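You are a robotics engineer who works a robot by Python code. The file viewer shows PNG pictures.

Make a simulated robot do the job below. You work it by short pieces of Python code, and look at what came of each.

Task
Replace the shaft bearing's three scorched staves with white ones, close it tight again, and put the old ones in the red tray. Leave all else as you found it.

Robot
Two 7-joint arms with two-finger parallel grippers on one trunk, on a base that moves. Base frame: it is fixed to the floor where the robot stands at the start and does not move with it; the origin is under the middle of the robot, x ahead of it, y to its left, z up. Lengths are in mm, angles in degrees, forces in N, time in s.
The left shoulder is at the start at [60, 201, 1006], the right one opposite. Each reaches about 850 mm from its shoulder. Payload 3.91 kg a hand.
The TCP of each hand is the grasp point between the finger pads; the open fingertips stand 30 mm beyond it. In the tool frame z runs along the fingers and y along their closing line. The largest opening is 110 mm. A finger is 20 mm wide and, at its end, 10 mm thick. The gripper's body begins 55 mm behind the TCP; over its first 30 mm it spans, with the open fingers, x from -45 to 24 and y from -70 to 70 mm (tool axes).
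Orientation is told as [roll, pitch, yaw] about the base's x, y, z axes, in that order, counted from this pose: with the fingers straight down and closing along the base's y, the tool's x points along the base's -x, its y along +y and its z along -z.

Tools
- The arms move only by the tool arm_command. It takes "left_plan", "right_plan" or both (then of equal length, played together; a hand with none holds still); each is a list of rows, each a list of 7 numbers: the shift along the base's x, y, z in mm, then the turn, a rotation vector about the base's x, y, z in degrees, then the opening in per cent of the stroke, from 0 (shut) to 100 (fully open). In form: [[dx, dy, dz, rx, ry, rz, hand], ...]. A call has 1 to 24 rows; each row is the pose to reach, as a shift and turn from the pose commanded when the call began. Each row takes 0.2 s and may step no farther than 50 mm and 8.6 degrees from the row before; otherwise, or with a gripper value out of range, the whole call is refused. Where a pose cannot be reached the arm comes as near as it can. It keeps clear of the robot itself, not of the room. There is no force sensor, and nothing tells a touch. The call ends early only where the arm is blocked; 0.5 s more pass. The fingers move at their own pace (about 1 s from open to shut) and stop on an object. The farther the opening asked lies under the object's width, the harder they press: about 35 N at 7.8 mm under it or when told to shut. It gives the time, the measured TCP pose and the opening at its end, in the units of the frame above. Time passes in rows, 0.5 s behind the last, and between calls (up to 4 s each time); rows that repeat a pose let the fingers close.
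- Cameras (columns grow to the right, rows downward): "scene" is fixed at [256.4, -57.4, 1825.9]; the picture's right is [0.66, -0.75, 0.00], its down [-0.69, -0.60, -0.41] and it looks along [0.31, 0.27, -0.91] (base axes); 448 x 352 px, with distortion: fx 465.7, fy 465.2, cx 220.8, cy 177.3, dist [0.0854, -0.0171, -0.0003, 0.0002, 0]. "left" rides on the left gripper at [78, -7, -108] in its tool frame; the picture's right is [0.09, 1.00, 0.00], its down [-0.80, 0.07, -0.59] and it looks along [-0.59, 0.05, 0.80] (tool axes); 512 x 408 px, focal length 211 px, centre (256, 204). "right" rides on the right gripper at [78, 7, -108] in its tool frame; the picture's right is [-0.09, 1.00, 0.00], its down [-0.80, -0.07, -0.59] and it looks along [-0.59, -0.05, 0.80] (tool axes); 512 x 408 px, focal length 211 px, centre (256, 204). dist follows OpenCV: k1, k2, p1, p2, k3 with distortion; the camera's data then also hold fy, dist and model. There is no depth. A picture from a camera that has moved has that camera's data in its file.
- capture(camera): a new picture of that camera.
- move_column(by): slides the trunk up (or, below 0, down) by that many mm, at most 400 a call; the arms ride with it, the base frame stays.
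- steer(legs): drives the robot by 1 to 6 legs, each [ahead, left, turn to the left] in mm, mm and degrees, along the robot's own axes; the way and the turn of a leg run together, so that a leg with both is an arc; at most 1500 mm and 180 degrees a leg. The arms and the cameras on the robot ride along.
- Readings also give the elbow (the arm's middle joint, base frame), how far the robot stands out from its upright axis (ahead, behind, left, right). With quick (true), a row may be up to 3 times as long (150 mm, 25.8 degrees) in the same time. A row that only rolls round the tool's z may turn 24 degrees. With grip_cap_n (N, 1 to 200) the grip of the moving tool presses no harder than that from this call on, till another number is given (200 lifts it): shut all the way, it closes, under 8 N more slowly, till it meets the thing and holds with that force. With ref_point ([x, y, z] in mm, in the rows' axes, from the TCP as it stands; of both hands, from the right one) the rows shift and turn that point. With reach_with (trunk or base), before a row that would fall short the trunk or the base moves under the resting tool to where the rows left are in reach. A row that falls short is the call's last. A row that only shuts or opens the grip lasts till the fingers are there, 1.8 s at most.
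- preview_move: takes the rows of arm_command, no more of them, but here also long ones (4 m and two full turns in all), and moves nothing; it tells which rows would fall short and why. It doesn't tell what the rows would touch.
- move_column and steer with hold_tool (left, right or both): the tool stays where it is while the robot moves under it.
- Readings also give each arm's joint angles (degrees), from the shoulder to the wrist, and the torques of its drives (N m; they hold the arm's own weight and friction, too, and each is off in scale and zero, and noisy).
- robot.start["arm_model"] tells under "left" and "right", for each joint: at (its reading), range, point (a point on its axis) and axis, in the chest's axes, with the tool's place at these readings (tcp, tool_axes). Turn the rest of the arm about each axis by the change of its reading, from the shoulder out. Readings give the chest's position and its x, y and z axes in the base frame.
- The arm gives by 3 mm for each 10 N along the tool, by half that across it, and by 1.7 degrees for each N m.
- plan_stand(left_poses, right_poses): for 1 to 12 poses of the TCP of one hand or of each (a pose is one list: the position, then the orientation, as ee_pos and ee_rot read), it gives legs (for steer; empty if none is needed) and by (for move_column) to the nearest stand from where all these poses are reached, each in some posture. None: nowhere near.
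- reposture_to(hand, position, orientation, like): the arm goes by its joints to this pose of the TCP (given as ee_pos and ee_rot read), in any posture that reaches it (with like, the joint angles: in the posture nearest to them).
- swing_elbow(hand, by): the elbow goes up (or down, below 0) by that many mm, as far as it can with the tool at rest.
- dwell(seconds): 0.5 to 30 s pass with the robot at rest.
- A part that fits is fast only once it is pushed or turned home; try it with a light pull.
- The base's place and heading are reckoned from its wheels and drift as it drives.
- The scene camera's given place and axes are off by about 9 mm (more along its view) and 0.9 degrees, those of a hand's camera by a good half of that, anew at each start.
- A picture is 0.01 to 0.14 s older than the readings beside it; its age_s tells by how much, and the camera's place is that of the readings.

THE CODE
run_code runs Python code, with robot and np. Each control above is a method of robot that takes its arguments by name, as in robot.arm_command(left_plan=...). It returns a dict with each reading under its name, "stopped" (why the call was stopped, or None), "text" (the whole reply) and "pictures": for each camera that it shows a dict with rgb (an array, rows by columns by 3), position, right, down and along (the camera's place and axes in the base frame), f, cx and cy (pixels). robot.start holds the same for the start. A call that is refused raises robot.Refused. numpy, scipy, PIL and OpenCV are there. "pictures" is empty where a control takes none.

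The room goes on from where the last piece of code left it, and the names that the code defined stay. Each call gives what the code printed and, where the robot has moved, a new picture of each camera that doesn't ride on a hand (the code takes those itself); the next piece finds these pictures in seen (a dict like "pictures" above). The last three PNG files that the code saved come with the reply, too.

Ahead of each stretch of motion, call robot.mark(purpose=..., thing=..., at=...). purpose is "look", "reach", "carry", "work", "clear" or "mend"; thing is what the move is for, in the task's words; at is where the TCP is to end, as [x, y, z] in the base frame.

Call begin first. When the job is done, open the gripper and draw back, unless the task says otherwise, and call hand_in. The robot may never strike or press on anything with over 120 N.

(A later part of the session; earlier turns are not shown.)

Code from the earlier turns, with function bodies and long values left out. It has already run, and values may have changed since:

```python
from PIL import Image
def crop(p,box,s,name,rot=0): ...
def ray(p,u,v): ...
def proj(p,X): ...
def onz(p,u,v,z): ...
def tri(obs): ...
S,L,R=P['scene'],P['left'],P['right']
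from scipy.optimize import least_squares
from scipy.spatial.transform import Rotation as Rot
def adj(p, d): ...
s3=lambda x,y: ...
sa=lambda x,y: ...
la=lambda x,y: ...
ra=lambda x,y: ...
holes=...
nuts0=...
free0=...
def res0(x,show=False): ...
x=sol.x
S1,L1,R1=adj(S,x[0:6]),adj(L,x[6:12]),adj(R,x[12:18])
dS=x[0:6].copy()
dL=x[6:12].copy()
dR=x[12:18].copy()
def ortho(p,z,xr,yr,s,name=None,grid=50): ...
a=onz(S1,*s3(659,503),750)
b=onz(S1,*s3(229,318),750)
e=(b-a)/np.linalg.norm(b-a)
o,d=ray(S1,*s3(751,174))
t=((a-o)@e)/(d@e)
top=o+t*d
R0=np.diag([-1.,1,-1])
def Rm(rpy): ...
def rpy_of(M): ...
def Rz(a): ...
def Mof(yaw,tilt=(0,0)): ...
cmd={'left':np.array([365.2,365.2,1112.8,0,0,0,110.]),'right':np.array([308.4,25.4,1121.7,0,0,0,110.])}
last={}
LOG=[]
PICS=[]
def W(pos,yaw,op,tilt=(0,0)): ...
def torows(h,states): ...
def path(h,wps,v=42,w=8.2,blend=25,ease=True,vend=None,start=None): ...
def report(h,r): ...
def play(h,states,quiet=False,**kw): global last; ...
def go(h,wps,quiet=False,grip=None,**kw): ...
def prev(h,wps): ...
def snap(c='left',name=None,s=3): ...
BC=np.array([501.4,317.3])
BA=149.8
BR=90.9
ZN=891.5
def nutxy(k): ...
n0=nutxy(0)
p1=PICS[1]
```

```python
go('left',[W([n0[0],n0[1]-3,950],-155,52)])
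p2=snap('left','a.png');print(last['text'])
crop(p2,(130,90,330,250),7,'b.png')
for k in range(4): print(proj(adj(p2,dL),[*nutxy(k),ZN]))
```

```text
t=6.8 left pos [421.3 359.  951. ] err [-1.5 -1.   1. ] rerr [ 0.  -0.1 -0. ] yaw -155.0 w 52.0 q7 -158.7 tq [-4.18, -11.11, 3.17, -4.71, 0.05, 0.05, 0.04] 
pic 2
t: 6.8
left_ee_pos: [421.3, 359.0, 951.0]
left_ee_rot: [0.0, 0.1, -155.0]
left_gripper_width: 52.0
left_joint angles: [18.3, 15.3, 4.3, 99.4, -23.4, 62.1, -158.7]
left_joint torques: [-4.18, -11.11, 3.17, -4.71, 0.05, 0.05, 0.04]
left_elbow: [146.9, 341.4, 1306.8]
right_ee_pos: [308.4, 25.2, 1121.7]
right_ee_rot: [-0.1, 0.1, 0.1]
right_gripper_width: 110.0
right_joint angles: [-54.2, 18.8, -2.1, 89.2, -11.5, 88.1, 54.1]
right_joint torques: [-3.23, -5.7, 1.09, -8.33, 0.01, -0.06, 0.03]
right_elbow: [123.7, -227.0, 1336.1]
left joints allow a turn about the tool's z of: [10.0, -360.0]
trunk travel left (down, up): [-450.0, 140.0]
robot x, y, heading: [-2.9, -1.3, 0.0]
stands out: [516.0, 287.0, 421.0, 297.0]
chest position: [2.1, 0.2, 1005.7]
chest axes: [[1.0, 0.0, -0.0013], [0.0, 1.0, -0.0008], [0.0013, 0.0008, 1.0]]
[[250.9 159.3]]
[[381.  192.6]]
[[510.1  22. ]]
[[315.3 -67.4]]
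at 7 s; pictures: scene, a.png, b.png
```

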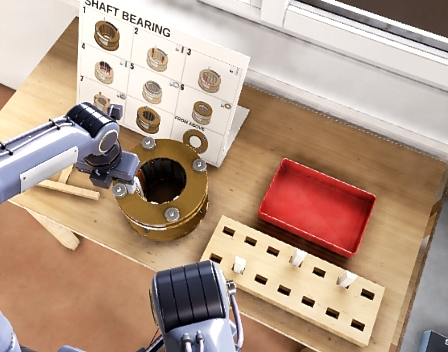

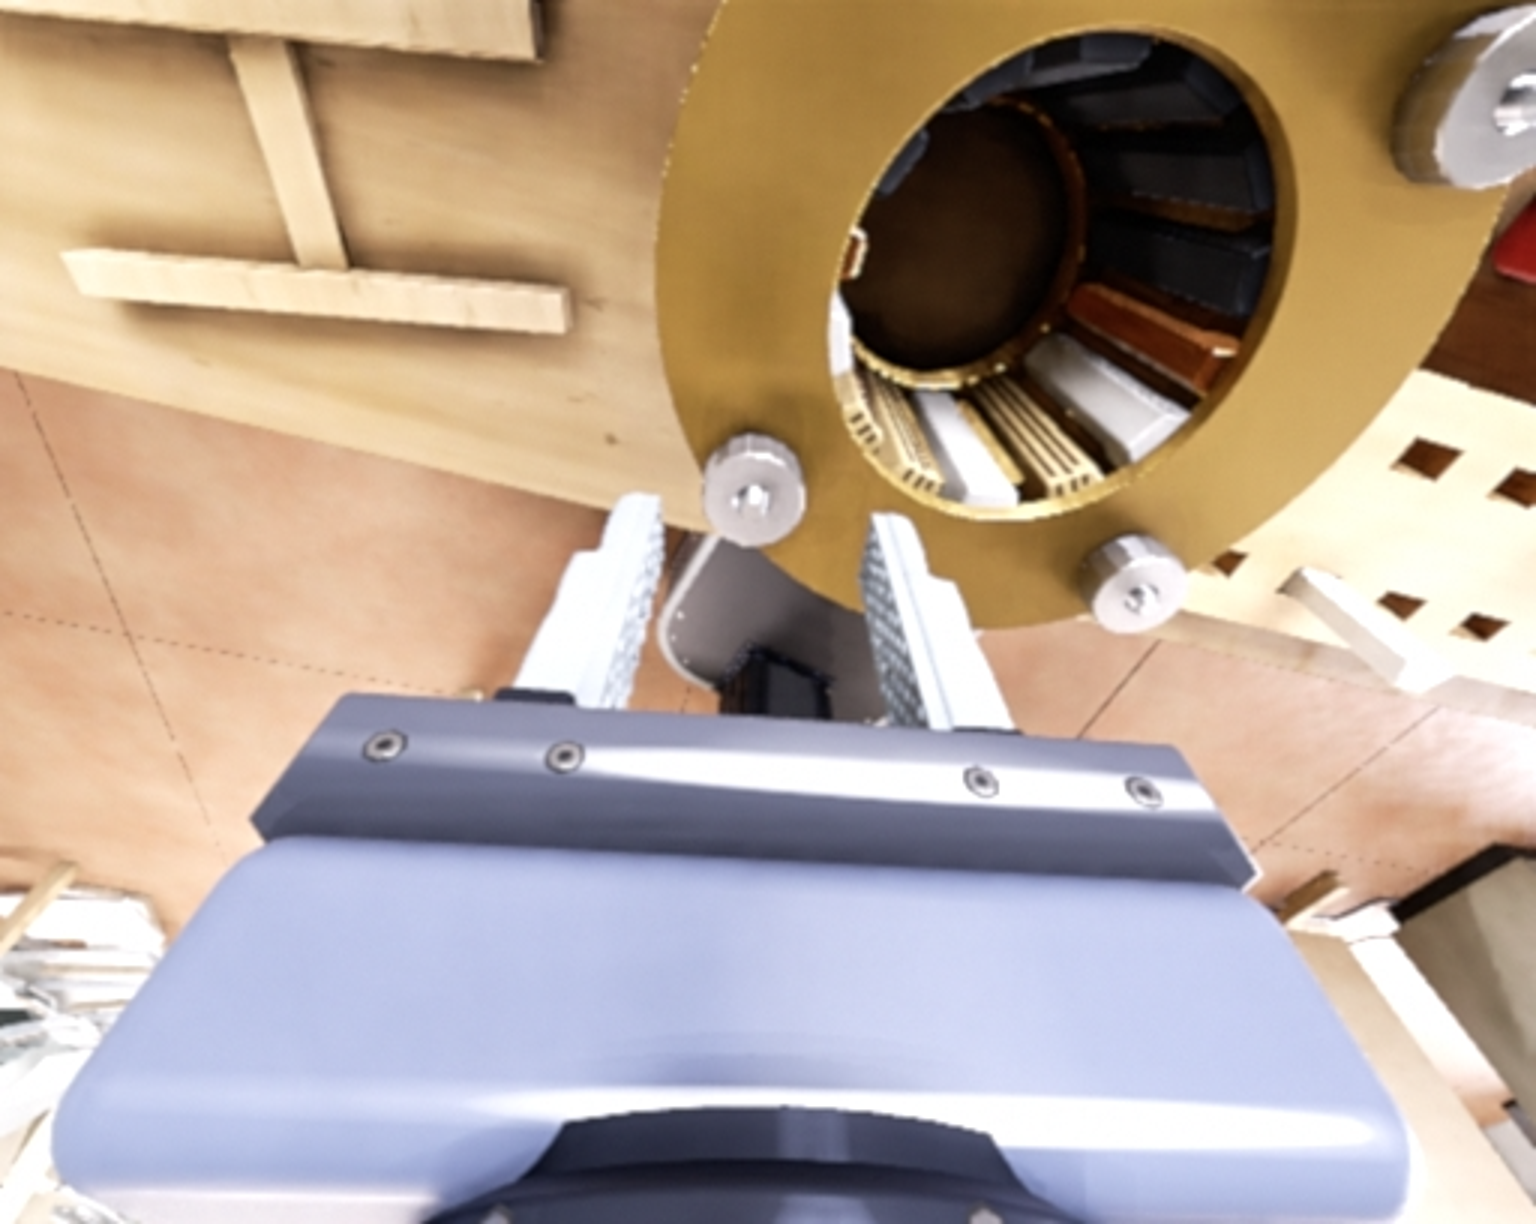

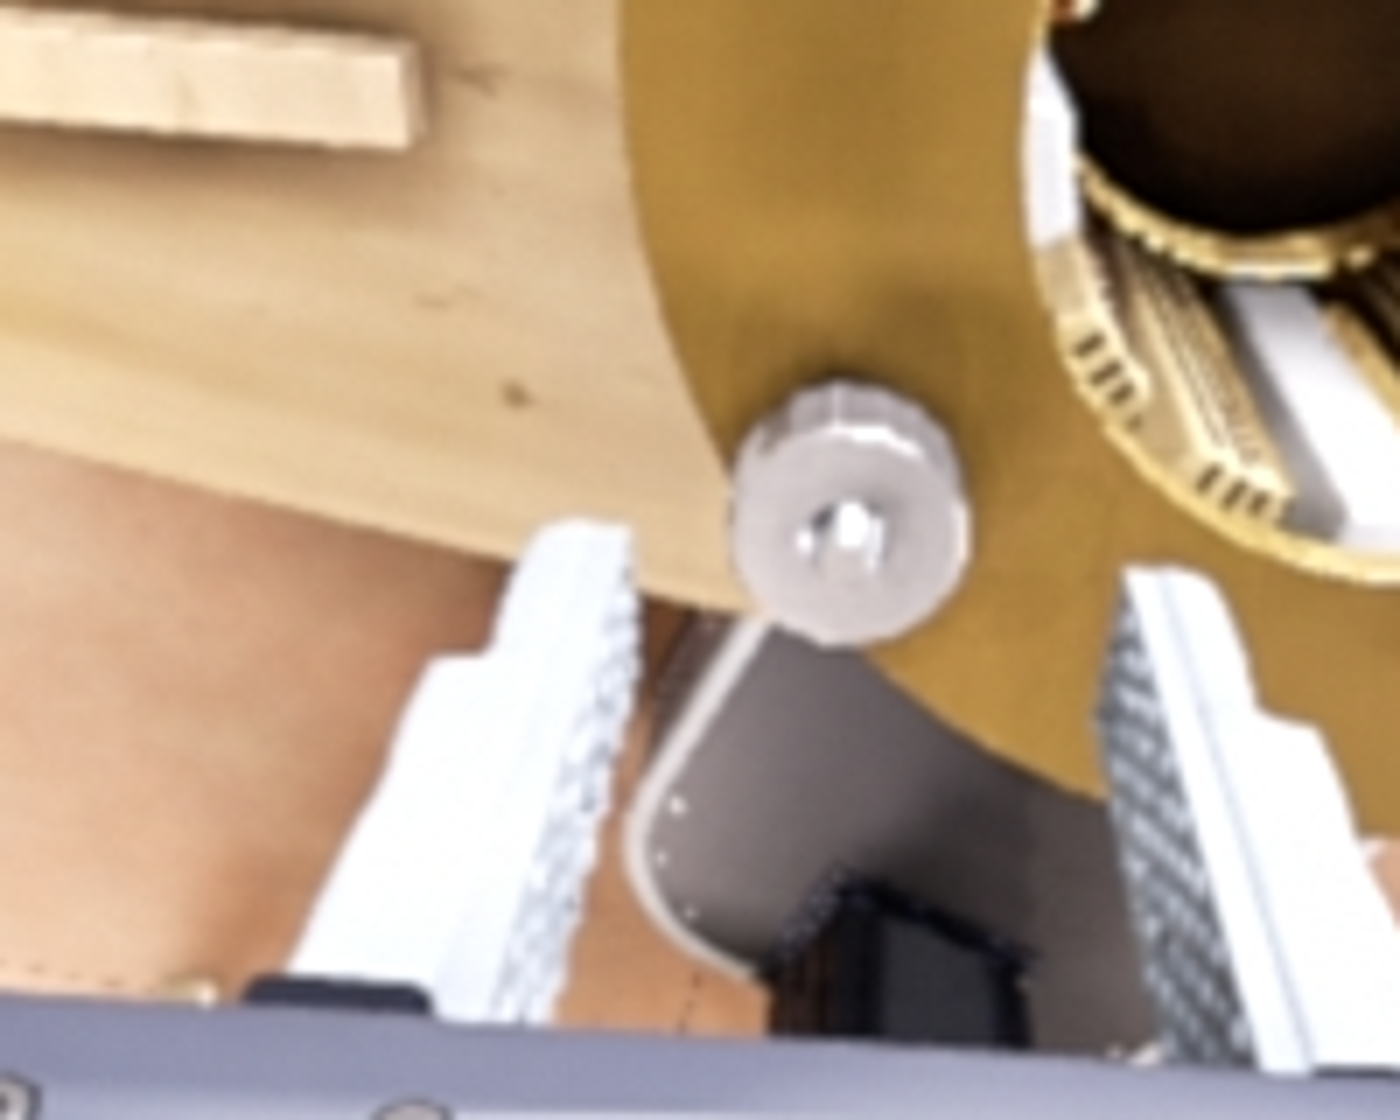

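```python
def toolpose(p):
    # tool pose from the camera's nominal data
    h=p['cam'];sg=1 if h=='left' else -1
    M=np.stack([p['right'],p['down'],p['along']],1)
    Mt=M@CT[h].T
    return p['position']-Mt@np.array([78,-7*sg,-108.]),Mt
CT={}
al=np.array([-0.591,0.052,0.805]);ri=np.array([0.087,0.9962,0]);al/=np.linalg.norm(al);ri-=al*(ri@al);ri/=np.linalg.norm(ri)
CT['left']=np.stack([ri,np.cross(al,ri),al],1)
for p in PICS:
    t,M=toolpose(p);print(t,rpy_of(M).round(2).tolist(),p['cmd'][:4],p.get('ee'))
t,M=toolpose(p2)
for d in (np.zeros(6),dL):
    print([proj(adj(p2,d),t+M@np.array([x_,y_,30.]))[0] for x_ in (10,-10) for y_ in (-26,26)])
crop(p2,(345,160,512,245),9,'a.png')
crop(p2,(260,0,440,185),7,'b.png')
crop(p2,(0,0,220,160),7,'c.png')
```

```text
[ 365.9  365.5 1114.1] [-0.08, 0.07, -0.02] [ 365.2  365.2 1112.8    0. ] None
[ 415.3  363.  1004.2] [0.13, 0.03, -79.98] [ 414.8  363.  1005.   -80. ] [ 414.1  363.1 1004.8]
[421.9 359.4 952.3] [-0.03, 0.03, -154.89] [ 422.8  360.   950.  -155. ] [421.3 359.  951. ]
[array([221. , 163.7]), array([293.1, 169.5]), array([221.3, 187.5]), array([288.2, 192.5])]
[array([218.6, 165.3]), array([290.5, 171.1]), array([219. , 188.8]), array([285.7, 193.8])]
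at 7 s; pictures: a.png, b.png, c.png
```

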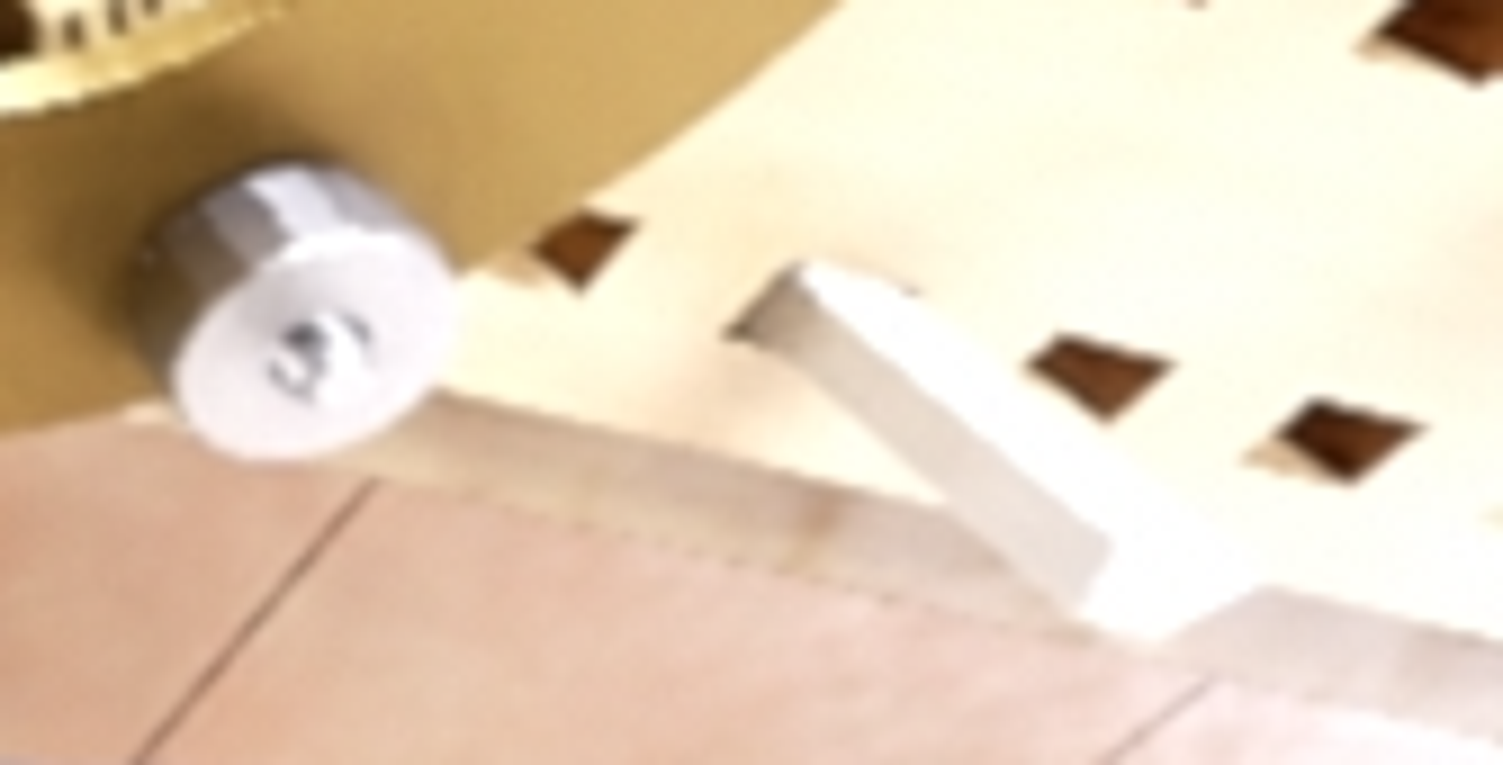

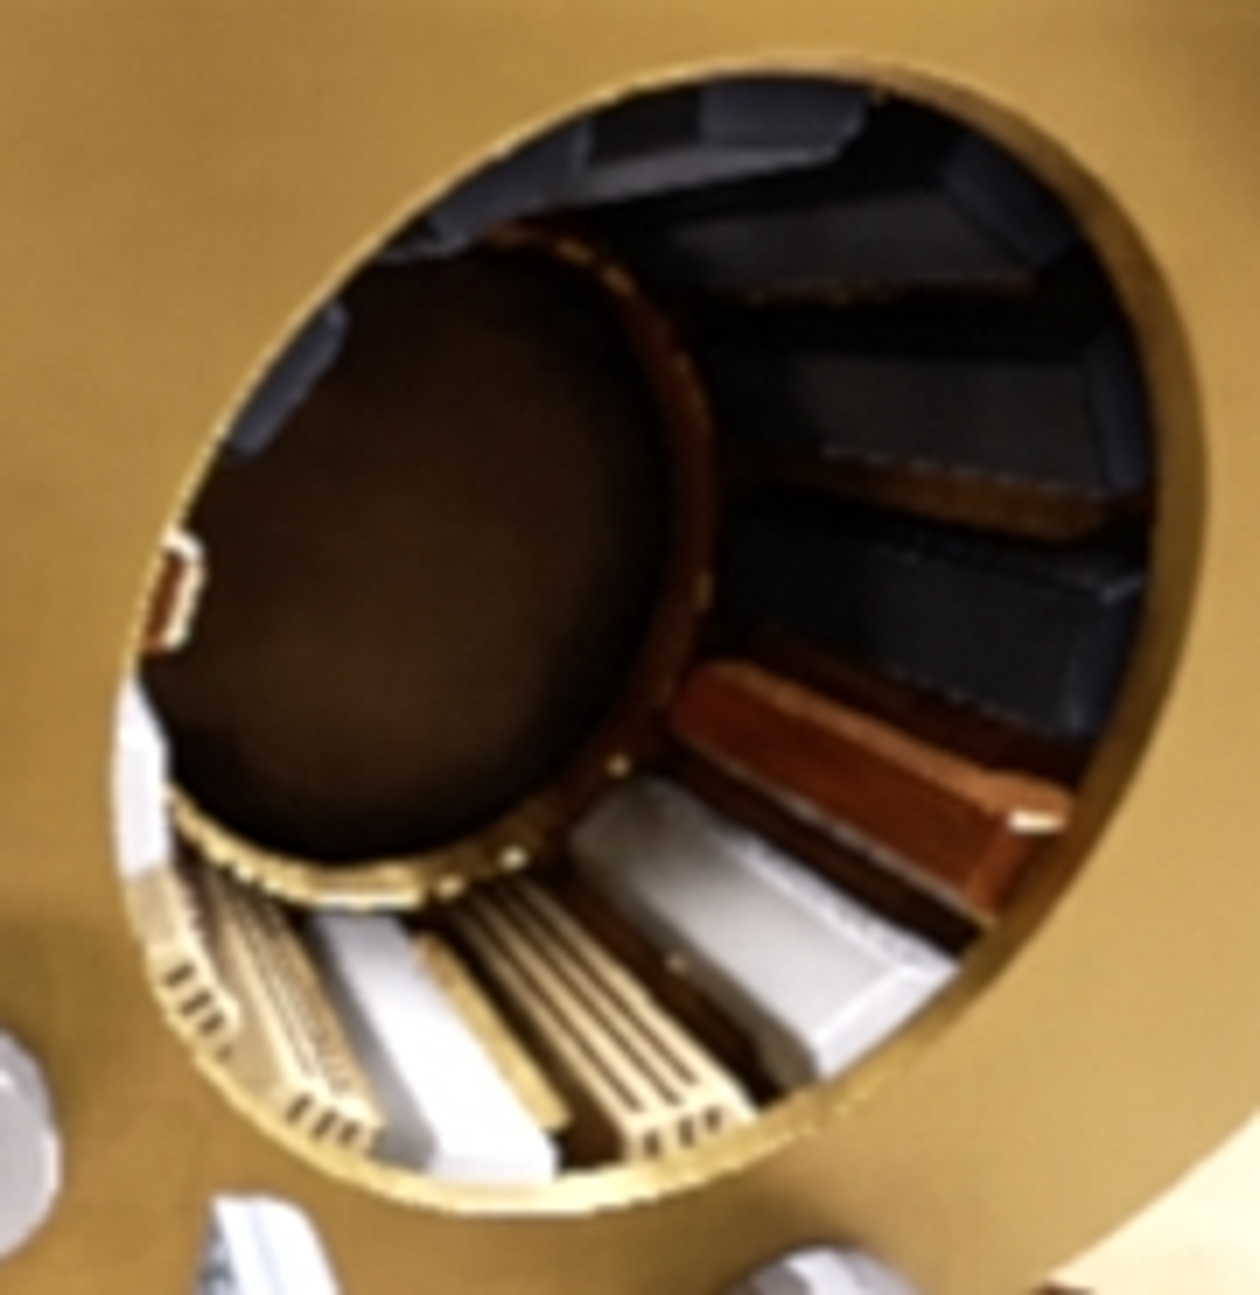

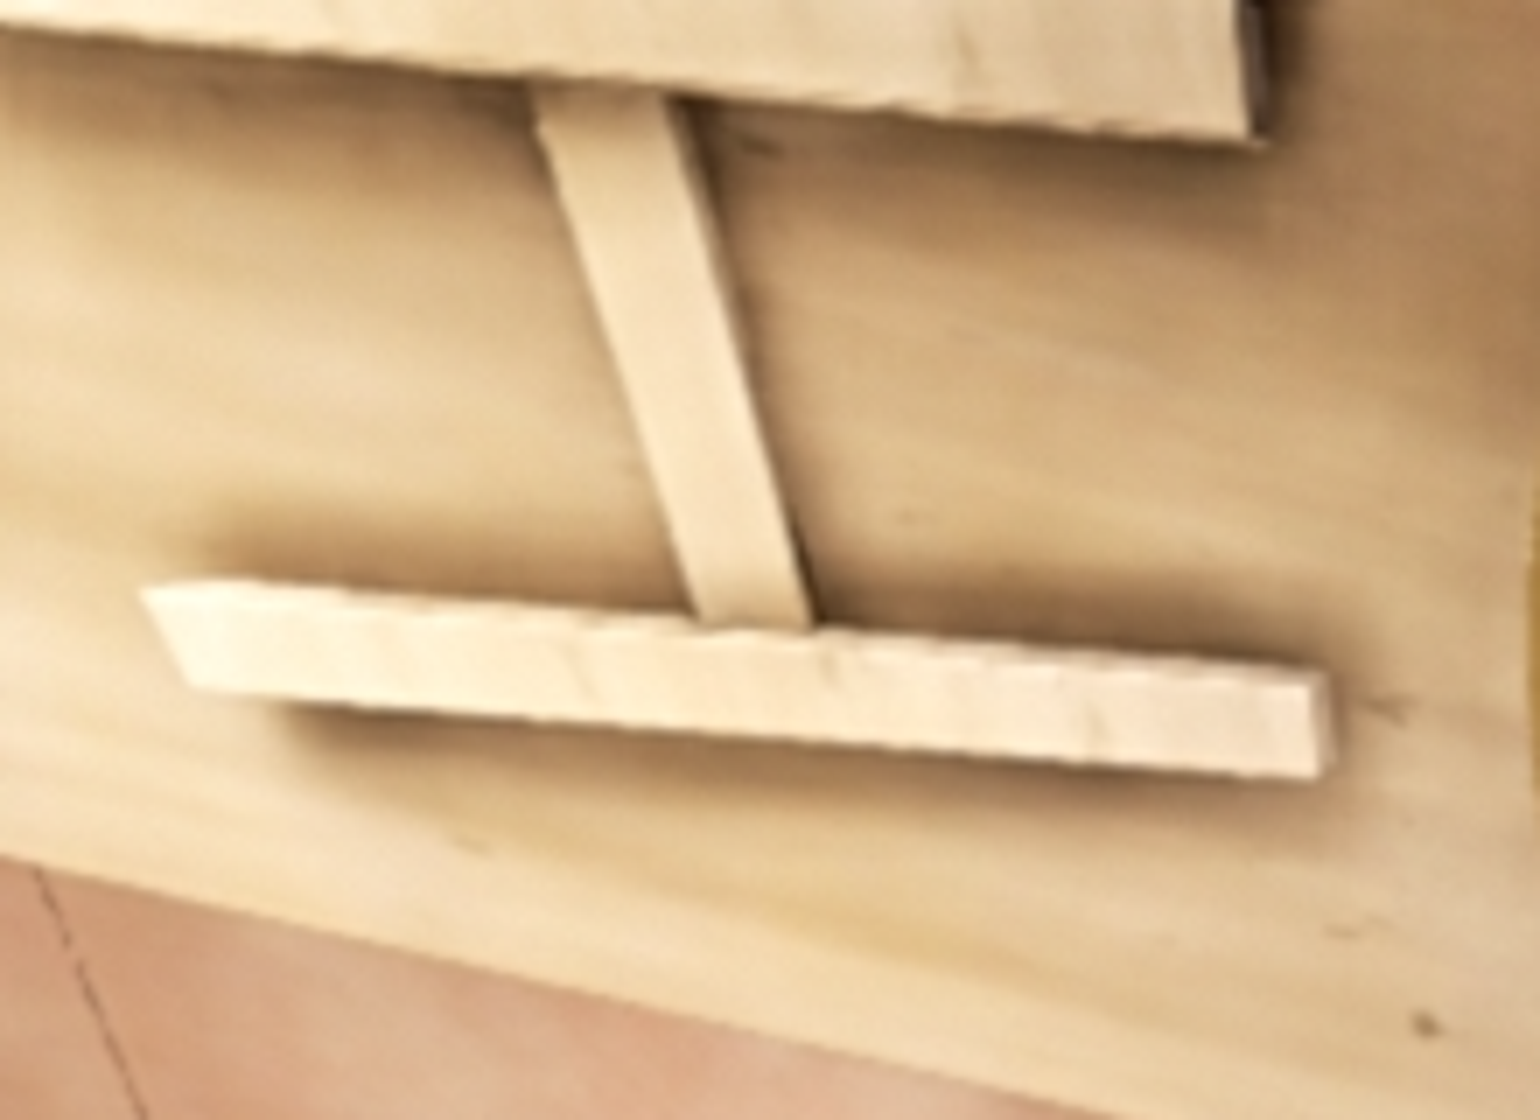

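```python
CT['right']=np.diag([1,-1,1])@CT['left']@np.diag([-1,1,1])
R['cam']='right';S['cam']='scene';R['cmd']=cmd['right'].copy()
VIEW={'S':S,'R':R}
def V(k): return VIEW[k] if k in VIEW else PICS[k]
def basepose(p):
    if 'bp' not in p:
        t,M=toolpose(p);ts=[t];
        if p.get('ee') is not None: ts.append(p['ee'])
        if p.get('free',True): ts.append(p['cmd'][:3])
        if p.get('free',True): M=Rot.from_matrix([M,Mof(p['cmd'][3],p['cmd'][4:6])]).mean().as_matrix()
        p['bp']=(np.mean(ts,0),M)
    return p['bp']
def camof(p,par=None,k=None):
    par=PAR if par is None else par
    if p['cam']=='scene': return adj(p,par['dS'])
    h=p['cam'];t,M=basepose(p)
    e=par.get(f'e{k}')
    if e is not None: t=t+e[:3];M=Rot.from_rotvec(np.radians(e[3:])).as_matrix()@M
    d=par['dL' if h=='left' else 'dR'];sg=1 if h=='left' else -1
    Mc=M@CT[h];pos=t+M@np.array([78,-7*sg,-108.])+Mc@d[:3];Mc=Mc@Rot.from_rotvec(np.radians(d[3:])).as_matrix()
    return dict(rgb=p['rgb'],position=pos,right=Mc[:,0],down=Mc[:,1],along=Mc[:,2],f=p['f'],cx=p['cx'],cy=p['cy'],t=t,M=M)
def C(k): return camof(V(k),PAR,k)
PAR=dict(dS=dS.copy(),dL=dL.copy(),dR=dR.copy(),rack=x[18:24].copy(),nut=x[24:29].copy(),knot=x[29:32].copy(),bolt=x[32:35].copy(),
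         cov=np.array([878.,104,55]),r1=np.array([402,447,770.]),r2=np.array([310,630,770.]),r3=np.array([480,487,770.]),r4=np.array([388,440,770.]),fin=np.array([10.,30,0]))
PRI=dict(dS=(np.zeros(6),[5,5,9,.55,.55,.55]),dL=(np.zeros(6),[3,3,3,.3,.3,.3]),dR=(np.zeros(6),[3,3,3,.3,.3,.3]),fin=([9,30,0],[1.5,.5,1]))
def u2(a): a=np.radians(a);return np.array([np.cos(a),np.sin(a),0])
def f_hole(i,j): return lambda P:P['rack'][:3]+i*P['rack'][4]*u2(P['rack'][3])+j*P['rack'][5]*u2(P['rack'][3]-90)
def f_nut(k): return lambda P:P['nut'][:3]+P['nut'][4]*u2(P['nut'][3]+90*k)
def f_pt(n): return lambda P:P[n]
OBS=[]  # (kind,view,fn,uv,sigma,label)
km={'S':'S','L':0,'R':'R'}
for ij,o in holes.items():
    for c,uv in o.items(): OBS.append(('p',km[c],f_hole(*ij),uv,.35,'hole%s'%(ij,)))
for k,o in nuts0.items():
    for c,uv in o.items(): OBS.append(('p',km[c],f_nut(k),uv,.35,'nut%d'%k))
for n,o in (('knot',free0[0]),('bolt',free0[1])):
    for c,uv in o.items(): OBS.append(('p',km[c],f_pt(n),uv,.5,n))
def cp(box,s): return lambda x,y:(box[0]+x/s,box[1]+y/s)
c1=cp((220,75),8);c2a=cp((345,160),9);c2b=cp((260,0),7);c2c=cp((0,0),7);c2d=cp((130,90),7);c0=cp((160,100),10);c0r=cp((280,60),10)
OBS+=[('p',1,f_nut(0),c1(319,570),.4,'nut0'),('p',1,f_nut(3),c1(1268,565),.4,'nut3'),('p',1,f_nut(1),c1(308,1252),.4,'nut1'),('p',1,f_pt('knot'),(660/3,201/3),.5,'knot'),
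('p',2,f_nut(0),c2d(851,532),.4,'nut0'),('p',2,f_nut(1),c2a(317,346),.4,'nut1'),('p',2,f_pt('knot'),c2c(1425,1024),.4,'knot'),
('p',2,f_hole(0,2),c2a(1093,373),.6,'h02'),('p',2,f_hole(0,3),c2a(1338,440),.6,'h03'),('p',2,f_hole(0,0),c2a(568,248),.6,'h00'),
('p',2,f_pt('r1'),c2c(1308,685),.5,'r1'),('p',2,f_pt('r4'),c2c(1318,778),.5,'r4'),('p',2,f_pt('r2'),c2c(198,688),.5,'r2'),('p',2,f_pt('r3'),c2c(1250,142),.5,'r3'),
('p',0,f_pt('r1'),c0r(137,645),.5,'r1'),('p',0,f_pt('r4'),c0r(110,568),.5,'r4'),('p',0,f_pt('r2'),c0r(1168,168),.5,'r2'),('p',0,f_pt('r3'),c0r(220,945),.7,'r3'),
('p',1,f_pt('r1'),(799/3,134/3),.6,'r1'),('p',1,f_pt('r4'),(761/3,140/3),.6,'r4'),('p',1,f_pt('r3'),(968/3,93/3),.7,'r3')]
f_in=lambda P:(P['nut'][:2],P['cov'][0],P['cov'][2]);f_out=lambda P:(P['nut'][:2],P['cov'][0],P['cov'][1])
for q in [(112,780),(170,515),(320,285),(560,110),(830,52),(1100,185),(1208,470),(1130,790),(950,1035),(510,1214),(260,1135)]: OBS.append(('c',2,f_in,c2b(*q),.6,'in'))
for q in [c2d(618,50),c2d(660,320),c2d(1000,765),c2a(700,120),c2a(835,5),c2a(30,428),(1480/3,255/3),(690/3,85/3)]: OBS.append(('c',2,f_out,q,.6,'out'))
for q in [(70,850),(140,1120),(1365,830),(1260,1045),(850,228),(500,280),(1150,320)]: OBS.append(('c',1,f_out,c1(*q),.6,'out'))
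for q in [(340,910),(760,567),(1065,800),(620,1177),(490,662)]: OBS.append(('c',1,f_in,c1(*q),.6,'in'))
for q in [(1185,800),(600,295),(250,1095),(640,1257)]: OBS.append(('c',0,f_out,c0(*q),.5,'out'))
for q in [(318,790),(630,558),(942,830),(650,1085)]: OBS.append(('c',0,f_in,c0(*q),.5,'in'))
OBS+=[('t',2,lambda P:np.array([P['fin'][0],-26-P['fin'][2],P['fin'][1]]),c2d(632,527),.5,'fin'),('t',2,lambda P:np.array([P['fin'][0],26+P['fin'][2],P['fin'][1]]),c2d(1125,570),.5,'fin')]
def BA(obs=None,fix=(),show=1.8,only=None):
    obs=OBS if obs is None else obs
    views=sorted({o[1] for o in obs},key=str)
    for k in views:
        if V(k)['cam']!='scene' and f'e{k}' not in PAR:
            PAR[f'e{k}']=np.zeros(6);PRI[f'e{k}']=(np.zeros(6),[.45]*3+[.07]*3)
    names=[n for n in PAR if n not in fix and (only is None or n in only)];sz=[len(PAR[n]) for n in names];ix=np.r_[0,np.cumsum(sz)]
    def un(x): 
        P=dict(PAR);P.update({n:x[ix[i]:ix[i+1]] for i,n in enumerate(names)});return P
    def rs(x,det=False):
        P=un(x);cs={k:camof(V(k),P,k) for k in views};out=[]
        for kind,k,fn,uv,sg,lab in obs:
            c=cs[k]
            if kind=='p': r=proj(c,fn(P))[0]-uv
            elif kind=='t': r=proj(c,c['t']+c['M']@fn(P))[0]-uv
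            elif kind=='c':
                ce,z,rad=fn(P);X=onz(c,*uv,z);d=X[:2]-ce;n=d/np.linalg.norm(d)
                Y=np.r_[ce+rad*n,z];a,b=proj(c,[Y,Y+[-n[1]*.1,n[0]*.1,0]]);tv=(b-a)/np.linalg.norm(b-a)
                r=np.array([tv[0]*(uv[1]-a[1])-tv[1]*(uv[0]-a[0])])
            elif kind=='l':
                a,b=proj(c,fn(P));tv=(b-a)/np.linalg.norm(b-a)
                r=np.array([tv[0]*(uv[1]-a[1])-tv[1]*(uv[0]-a[0])])
            out.append(r/sg)
            if det and np.abs(r/sg).max()>show: print('  res',k,lab,np.round(uv,1),np.round(r,2).tolist())
        for n in names:
            if n in PRI: out.append((P[n]-PRI[n][0])/np.array(PRI[n][1]))
        return np.concatenate(out)
    s=least_squares(rs,np.concatenate([PAR[n] for n in names]),loss='soft_l1',f_scale=1.5,x_scale='jac',max_nfev=30)
    PAR.update(un(s.x));rs(s.x,True)
    sd=np.sqrt(np.abs(np.diag(np.linalg.pinv(s.jac.T@s.jac))))
    for i,n in enumerate(names):
        if not (n[0]=='e' and (n[1:].isdigit() or n=='eR')): print(n,np.round(PAR[n],2).tolist(),'+-',np.round(sd[ix[i]:ix[i+1]],2).tolist())
    print('rms',np.sqrt(np.mean(s.fun**2)))
BA()
print([f_nut(k)(PAR) for k in range(4)])
c=C(2);print('nut dia',np.linalg.norm(onz(c,*c2d(733,530),PAR['nut'][2])-onz(c,*c2d(970,535),PAR['nut'][2])))
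```

```text
res 2 nut0 [251.6 166. ] [-0.21, 0.82]
  res 2 h00 [408.1 187.6] [-2.11, -0.44]
  res 2 out [272.9 199.3] [1.62]
  res 1 out [282.5 110. ] [1.36]
dS [-0.06, -3.97, 9.45, 0.17, 0.66, 0.34] +- [3.82, 4.48, 4.51, 0.25, 0.21, 0.2]
dL [0.86, -2.15, -4.03, -0.34, 0.11, -0.14] +- [0.43, 1.43, 1.85, 0.15, 0.13, 0.17]
dR [-1.77, 0.76, -2.59, 0.12, -0.14, -0.07] +- [2.16, 2.01, 2.08, 0.2, 0.19, 0.17]
rack [461.33, 123.5, 795.01, 15.46, 69.31, 54.66] +- [1.03, 1.22, 2.84, 0.21, 0.47, 0.31]
nut [497.86, 316.38, 895.5, 149.94, 90.15] +- [0.67, 0.56, 2.38, 0.23, 0.51]
knot [350.41, 407.13, 754.51] +- [0.67, 0.64, 2.96]
bolt [410.07, 292.25, 775.65] +- [1.02, 0.94, 3.48]
cov [881.97, 103.47, 58.32] +- [2.42, 0.61, 0.37]
r1 [406.35, 448.56, 771.47] +- [0.7, 0.73, 3.28]
r2 [304.29, 621.94, 768.03] +- [1.3, 1.78, 3.08]
r3 [472.04, 481.21, 767.77] +- [0.8, 1.07, 3.83]
r4 [391.55, 441.97, 769.33] +- [0.74, 0.74, 3.31]
fin [10.56, 30.09, 0.0] +- [1.23, 0.5, 0.45]
rms 0.6736067300107529
[array([419.8, 361.5, 895.5]), array([452.7, 238.3, 895.5]), array([575.9, 271.2, 895.5]), array([543. , 394.4, 895.5])]
nut dia 29.21270969154492
at 7 s; pictures: none, as the robot has not moved
```

```python
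def tile(items,name,cols=3):
    ims=[]
    for p,box,s in items:
        rgb=p['rgb'] if isinstance(p,dict) else p
        im=Image.fromarray(rgb).crop(box);ims.append(im.resize((int(im.width*s),int(im.height*s)),Image.BICUBIC))
    w=max(i.width for i in ims);h=max(i.height for i in ims);rows=(len(ims)+cols-1)//cols
    T=Image.new('RGB',(w*cols,h*rows))
    for k,i in enumerate(ims):T.paste(i,(k%cols*w,k//cols*h))
    T.save(name)
tile([(PICS[0],(155,150,195,200),12),(PICS[1],(175,150,215,200),12),(PICS[2],(190,150,230,200),12),(PICS[0],(315,160,355,210),12),(PICS[1],(290,160,330,210),12),(PICS[2],(275,160,315,210),12)],'a.png')
for k,w in((0,110),(1,70),(2,52)):
    c=C(k);print([proj(c,c['t']+c['M']@np.array([x_,y_,30.]))[0] for x_ in (10,-10) for y_ in (-w/2,w/2)])
```

```text
[array([180., 163.]), array([328.9, 175.1]), array([183.2, 186.5]), array([321.5, 196.9])]
[array([208. , 165.3]), array([302.7, 173. ]), array([209.1, 188.5]), array([297.1, 195.1])]
[array([220.4, 166.3]), array([290.7, 172. ]), array([220.7, 189.3]), array([286. , 194.3])]
at 7 s; pictures: a.png
```

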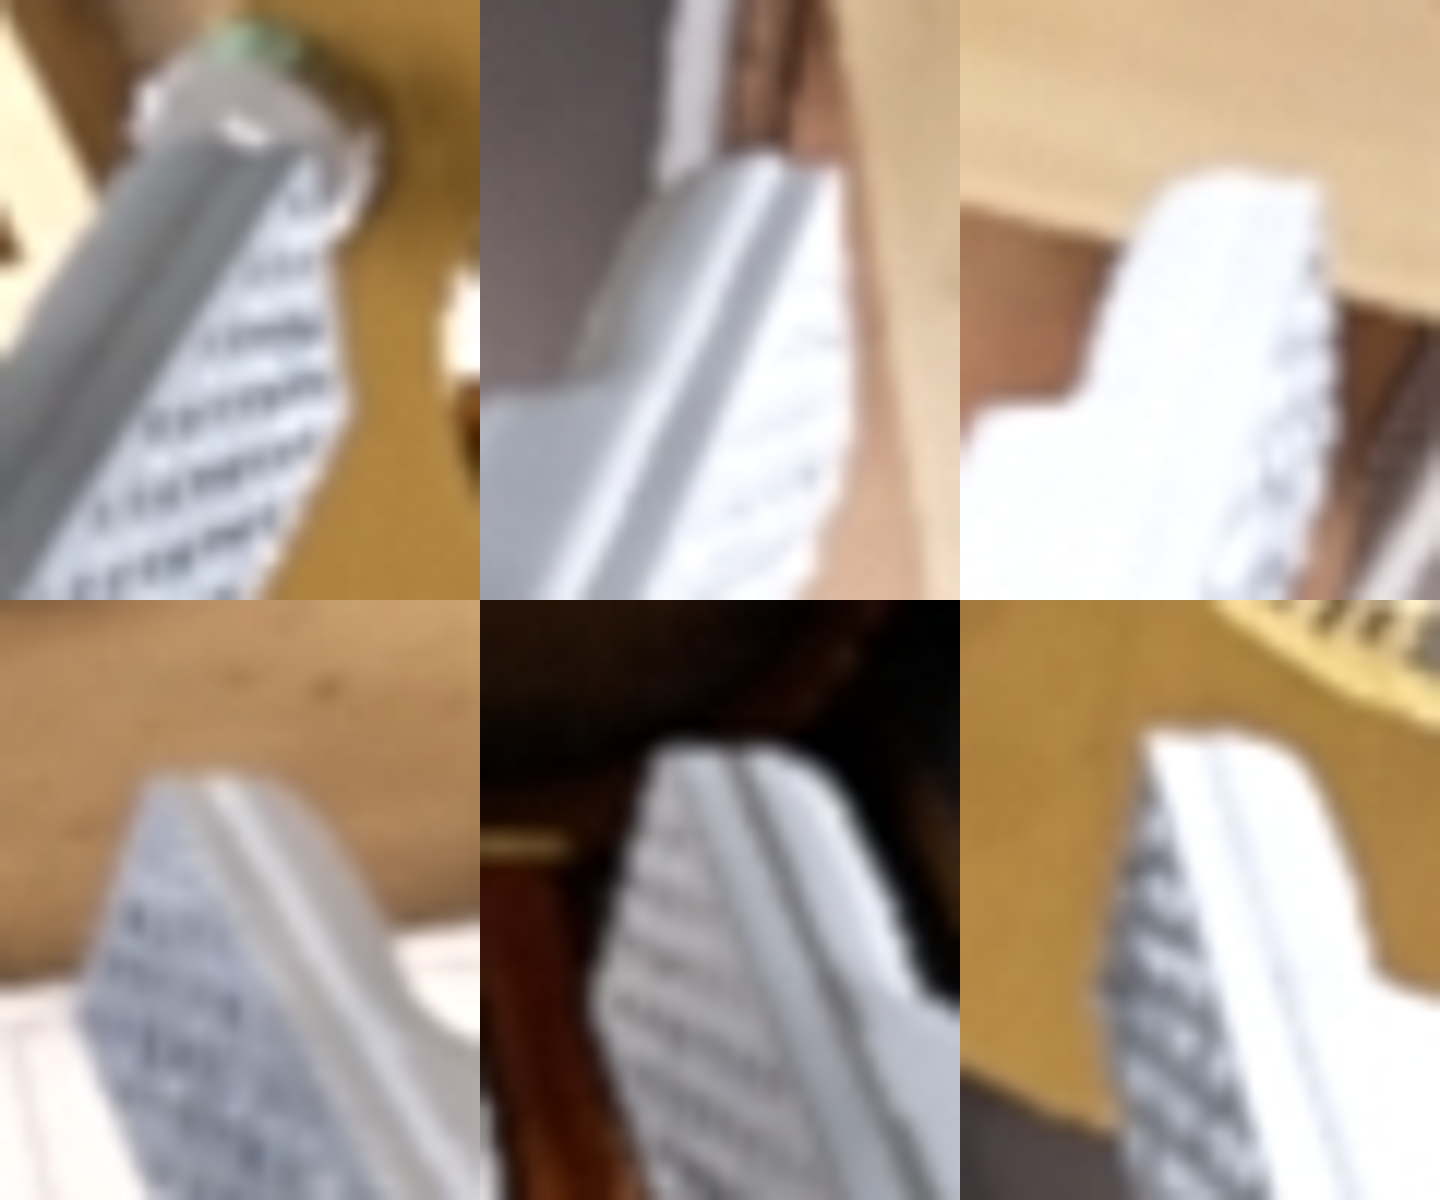

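```python
def f_fin(sx,y): return lambda P:np.array([sx*P['fin'][0],y+np.sign(y)*P['fin'][2],P['fin'][1]])
OBS+=[('t',0,f_fin(1,-55),(180.7,162.9),.5,'fin'),('t',0,f_fin(-1,-55),(184.3,184.2),.7,'fin'),('t',0,f_fin(1,55),(327.7,174.8),.5,'fin'),('t',0,f_fin(-1,55),(321.3,194.3),.7,'fin'),
('t',1,f_fin(1,-37.3),(204.8,164.2),.7,'fin'),('t',1,f_fin(1,37.3),(304.6,172.1),.7,'fin'),('t',2,f_fin(-1,26),(286.1,192.8),.7,'fin')]
OBS=[o for o in OBS if not(o[1]==2 and o[5]=='h00')]
BA()
print([f_nut(k)(PAR) for k in range(4)])
```

```text
res 2 nut0 [251.6 166. ] [-0.23, 0.84]
  res 2 out [272.9 199.3] [1.61]
  res 1 out [282.5 110. ] [1.38]
dS [-0.08, -4.46, 6.21, 0.19, 0.68, 0.37] +- [3.8, 4.56, 4.35, 0.25, 0.21, 0.17]
dL [0.89, -1.01, -6.12, -0.37, 0.1, -0.11] +- [0.35, 0.53, 1.21, 0.14, 0.11, 0.13]
dR [-2.06, 1.58, -4.7, 0.08, -0.15, -0.03] +- [2.14, 1.89, 1.8, 0.19, 0.19, 0.16]
rack [461.37, 123.37, 796.71, 15.44, 69.43, 54.76] +- [0.9, 1.15, 1.78, 0.18, 0.45, 0.29]
nut [498.0, 316.33, 897.6, 149.93, 90.3] +- [0.57, 0.53, 1.17, 0.2, 0.45]
knot [350.42, 407.24, 756.58] +- [0.66, 0.61, 1.98]
bolt [410.13, 292.3, 777.5] +- [1.0, 0.94, 2.66]
cov [884.09, 103.63, 58.42] +- [1.16, 0.54, 0.32]
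r1 [406.44, 448.69, 773.57] +- [0.66, 0.69, 2.49]
r2 [304.36, 622.26, 770.12] +- [1.2, 1.7, 2.34]
r3 [472.2, 481.34, 769.83] +- [0.73, 1.01, 3.17]
r4 [391.62, 442.1, 771.43] +- [0.71, 0.7, 2.54]
fin [9.41, 30.17, 0.28] +- [0.24, 0.51, 0.32]
rms 0.6384932487015108
[array([419.9, 361.6, 897.6]), array([452.8, 238.2, 897.6]), array([576.2, 271.1, 897.6]), array([543.2, 394.5, 897.6])]
at 7 s; pictures: none, as the robot has not moved
```

```python
_path=path
def path(h,wps,start=None,**kw):
    # the opening of a waypoint is ordered at once when the leg toward it begins (the fingers move at their own pace)
    st=cmd[h].copy() if start is None else start.copy()
    ops=[w[6] for w in wps];w2=[np.r_[w[:6],1e-3*(i+1)] for i,w in enumerate(wps)];st[6]=0
    rows=_path(h,w2,start=st,**kw)
    for r in rows: r[6]=ops[int(np.clip(np.ceil(r[6]*1e3-1e-4)-1,0,len(ops)-1))]
    return rows
NUT=[f_nut(k)(PAR) for k in range(4)]
go('left',[W([*NUT[0][:2],935],-155,52),W([*NUT[0][:2],917],-155,52)],v=20,blend=6)
p=snap('left');crop(p,(170,110,350,250),8,'a.png')
c=C(len(PICS)-1);print(proj(c,NUT[0]),proj(c,c['t']+c['M']@[0,0,917-897.6]))
```

```text
t=7.8 left pos [419.  360.4 918.9] err [-0.9 -1.2  1.9] rerr [0. 0. 0.] yaw -155.0 w 52.0 q7 -158.3 tq [-3.61, -10.96, 2.73, -4.47, -0.09, -0.09, 0.01] 
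pic 3
[[254.6 185.1]] [[254.6 186.9]]
at 8 s; pictures: scene, a.png
```

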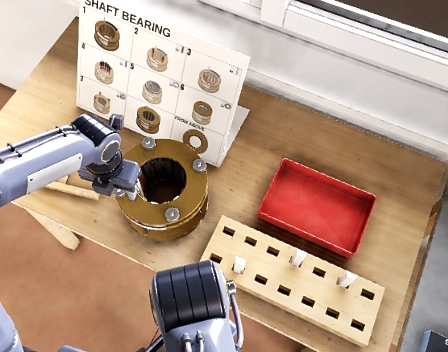

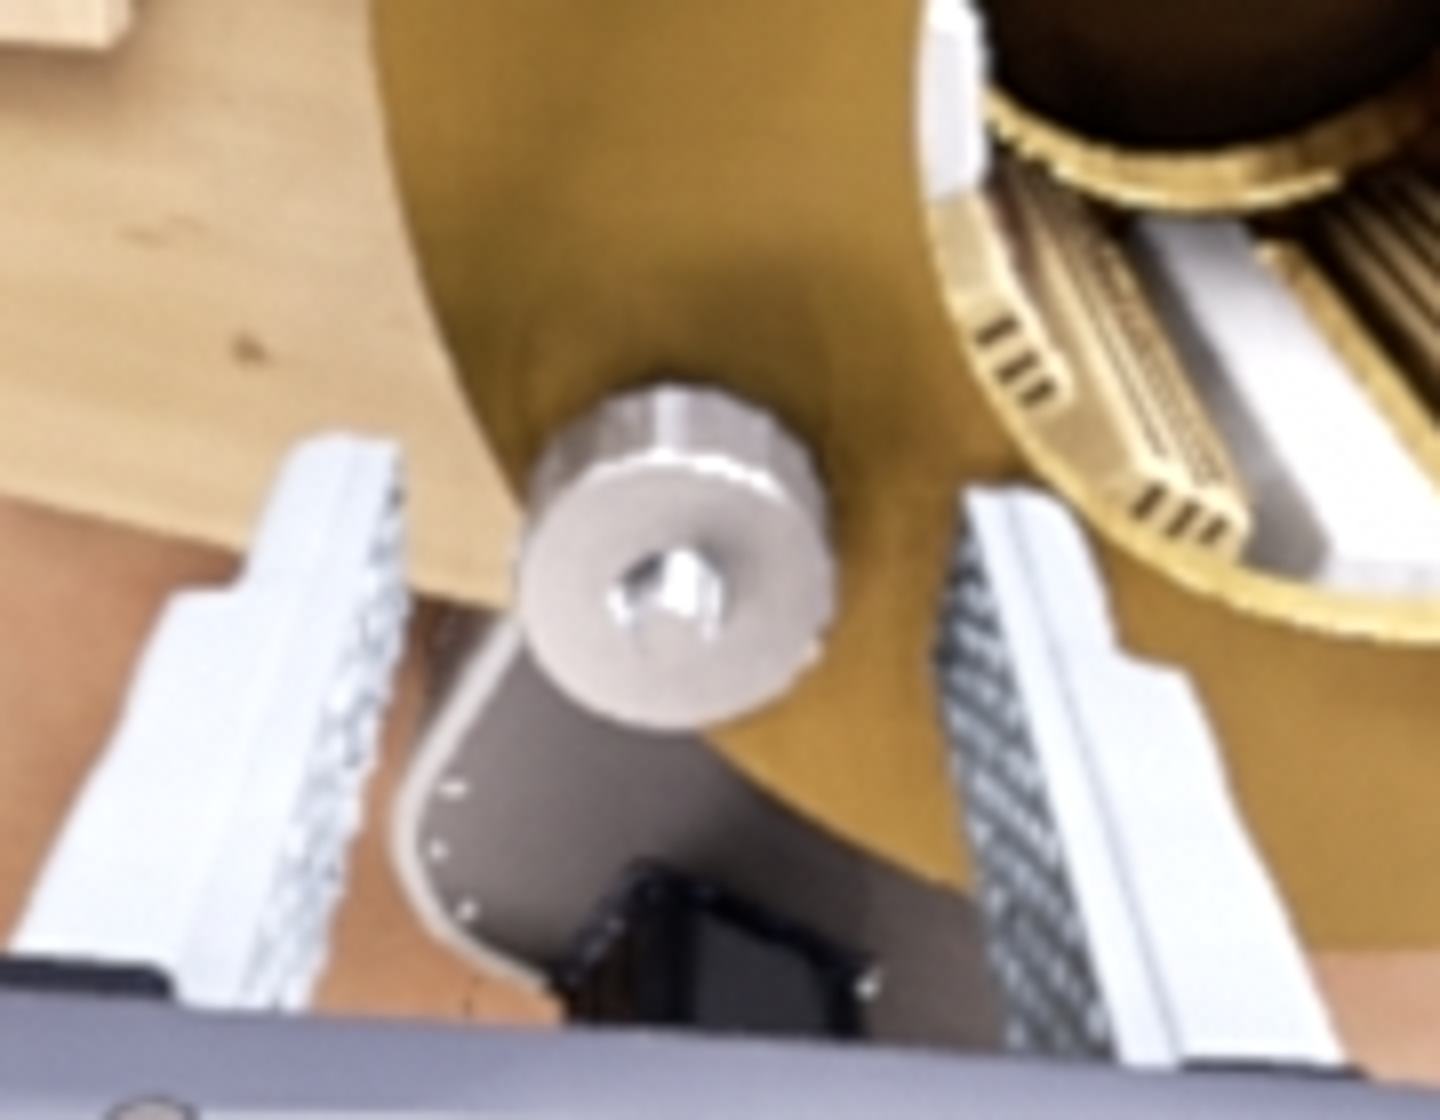

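```python
def grip_row(h,op): s=cmd[h].copy();s[6]=op;return s
def roll(s0,yaw1,dz=0,first=(10,18),lastst=(12,),step=23.5):
    d=yaw1-s0[3];T=abs(d);pre=list(first);post=list(lastst)
    if T<sum(pre)+sum(post)+5: pre=[];post=[]
    rem=T-sum(pre)-sum(post);n=int(np.ceil(rem/step-1e-9));st=pre+[rem/n]*n+post
    out=[]
    for a in np.cumsum(st):
        s=s0.copy();s[3]=s0[3]+np.sign(d)*a;s[2]+=dz*a/T;out.append(s)
    return out
OBS.append(('p',3,f_nut(0),(254.6,184.0),.4,'nut0'));OBS.append(('p',3,f_pt('knot'),(170+248/8,110+349/8),.4,'knot'))
robot.mark(purpose='work',thing='near left nut of the shaft bearing',at=[*map(float,cmd['left'][:3])])
g=grip_row('left',0)
r=play('left',[g]+roll(g,170,first=(5,10,17)))
p=snap('left','b.png');p['free']=False;crop(p,(170,110,350,250),8,'a.png');print(r['text'])
```

```text
t=12.3 left pos [420.1 362.2 919.7] err [0.2 0.6 2.7] rerr [0.  0.2 0.1] yaw 170.0 w 26.9 q7 139.2 tq [-3.78, -5.73, 0.64, -3.31, 0.33, 0.47, 0.09] 
pic 4
t: 12.3
left_ee_pos: [420.1, 362.2, 919.7]
left_ee_rot: [0.0, -0.2, 170.1]
left_gripper_width: 26.9
left_joint angles: [-28.0, 28.7, -60.1, 101.9, 8.3, 53.5, 139.2]
left_joint torques: [-3.78, -5.73, 0.64, -3.31, 0.33, 0.47, 0.09]
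left_elbow: [204.0, 231.4, 1308.6]
right_ee_pos: [308.2, 25.1, 1121.8]
right_ee_rot: [-0.1, 0.1, 0.1]
right_gripper_width: 110.0
right_joint angles: [-54.2, 18.8, -2.1, 89.3, -11.5, 88.1, 54.1]
right_joint torques: [-2.92, -5.91, 0.94, -8.27, 0.01, -0.1, 0.0]
right_elbow: [123.7, -227.0, 1336.1]
left joints allow a turn about the tool's z of: [340.0, -60.0]
trunk travel left (down, up): [-450.0, 140.0]
robot x, y, heading: [-2.9, -1.3, 0.0]
stands out: [521.0, 287.0, 421.0, 297.0]
chest position: [2.2, -0.0, 1005.9]
chest axes: [[1.0, 0.0, -0.0014], [0.0, 1.0, -0.0006], [0.0014, 0.0006, 1.0]]
at 12 s; pictures: scene, b.png, a.png
```

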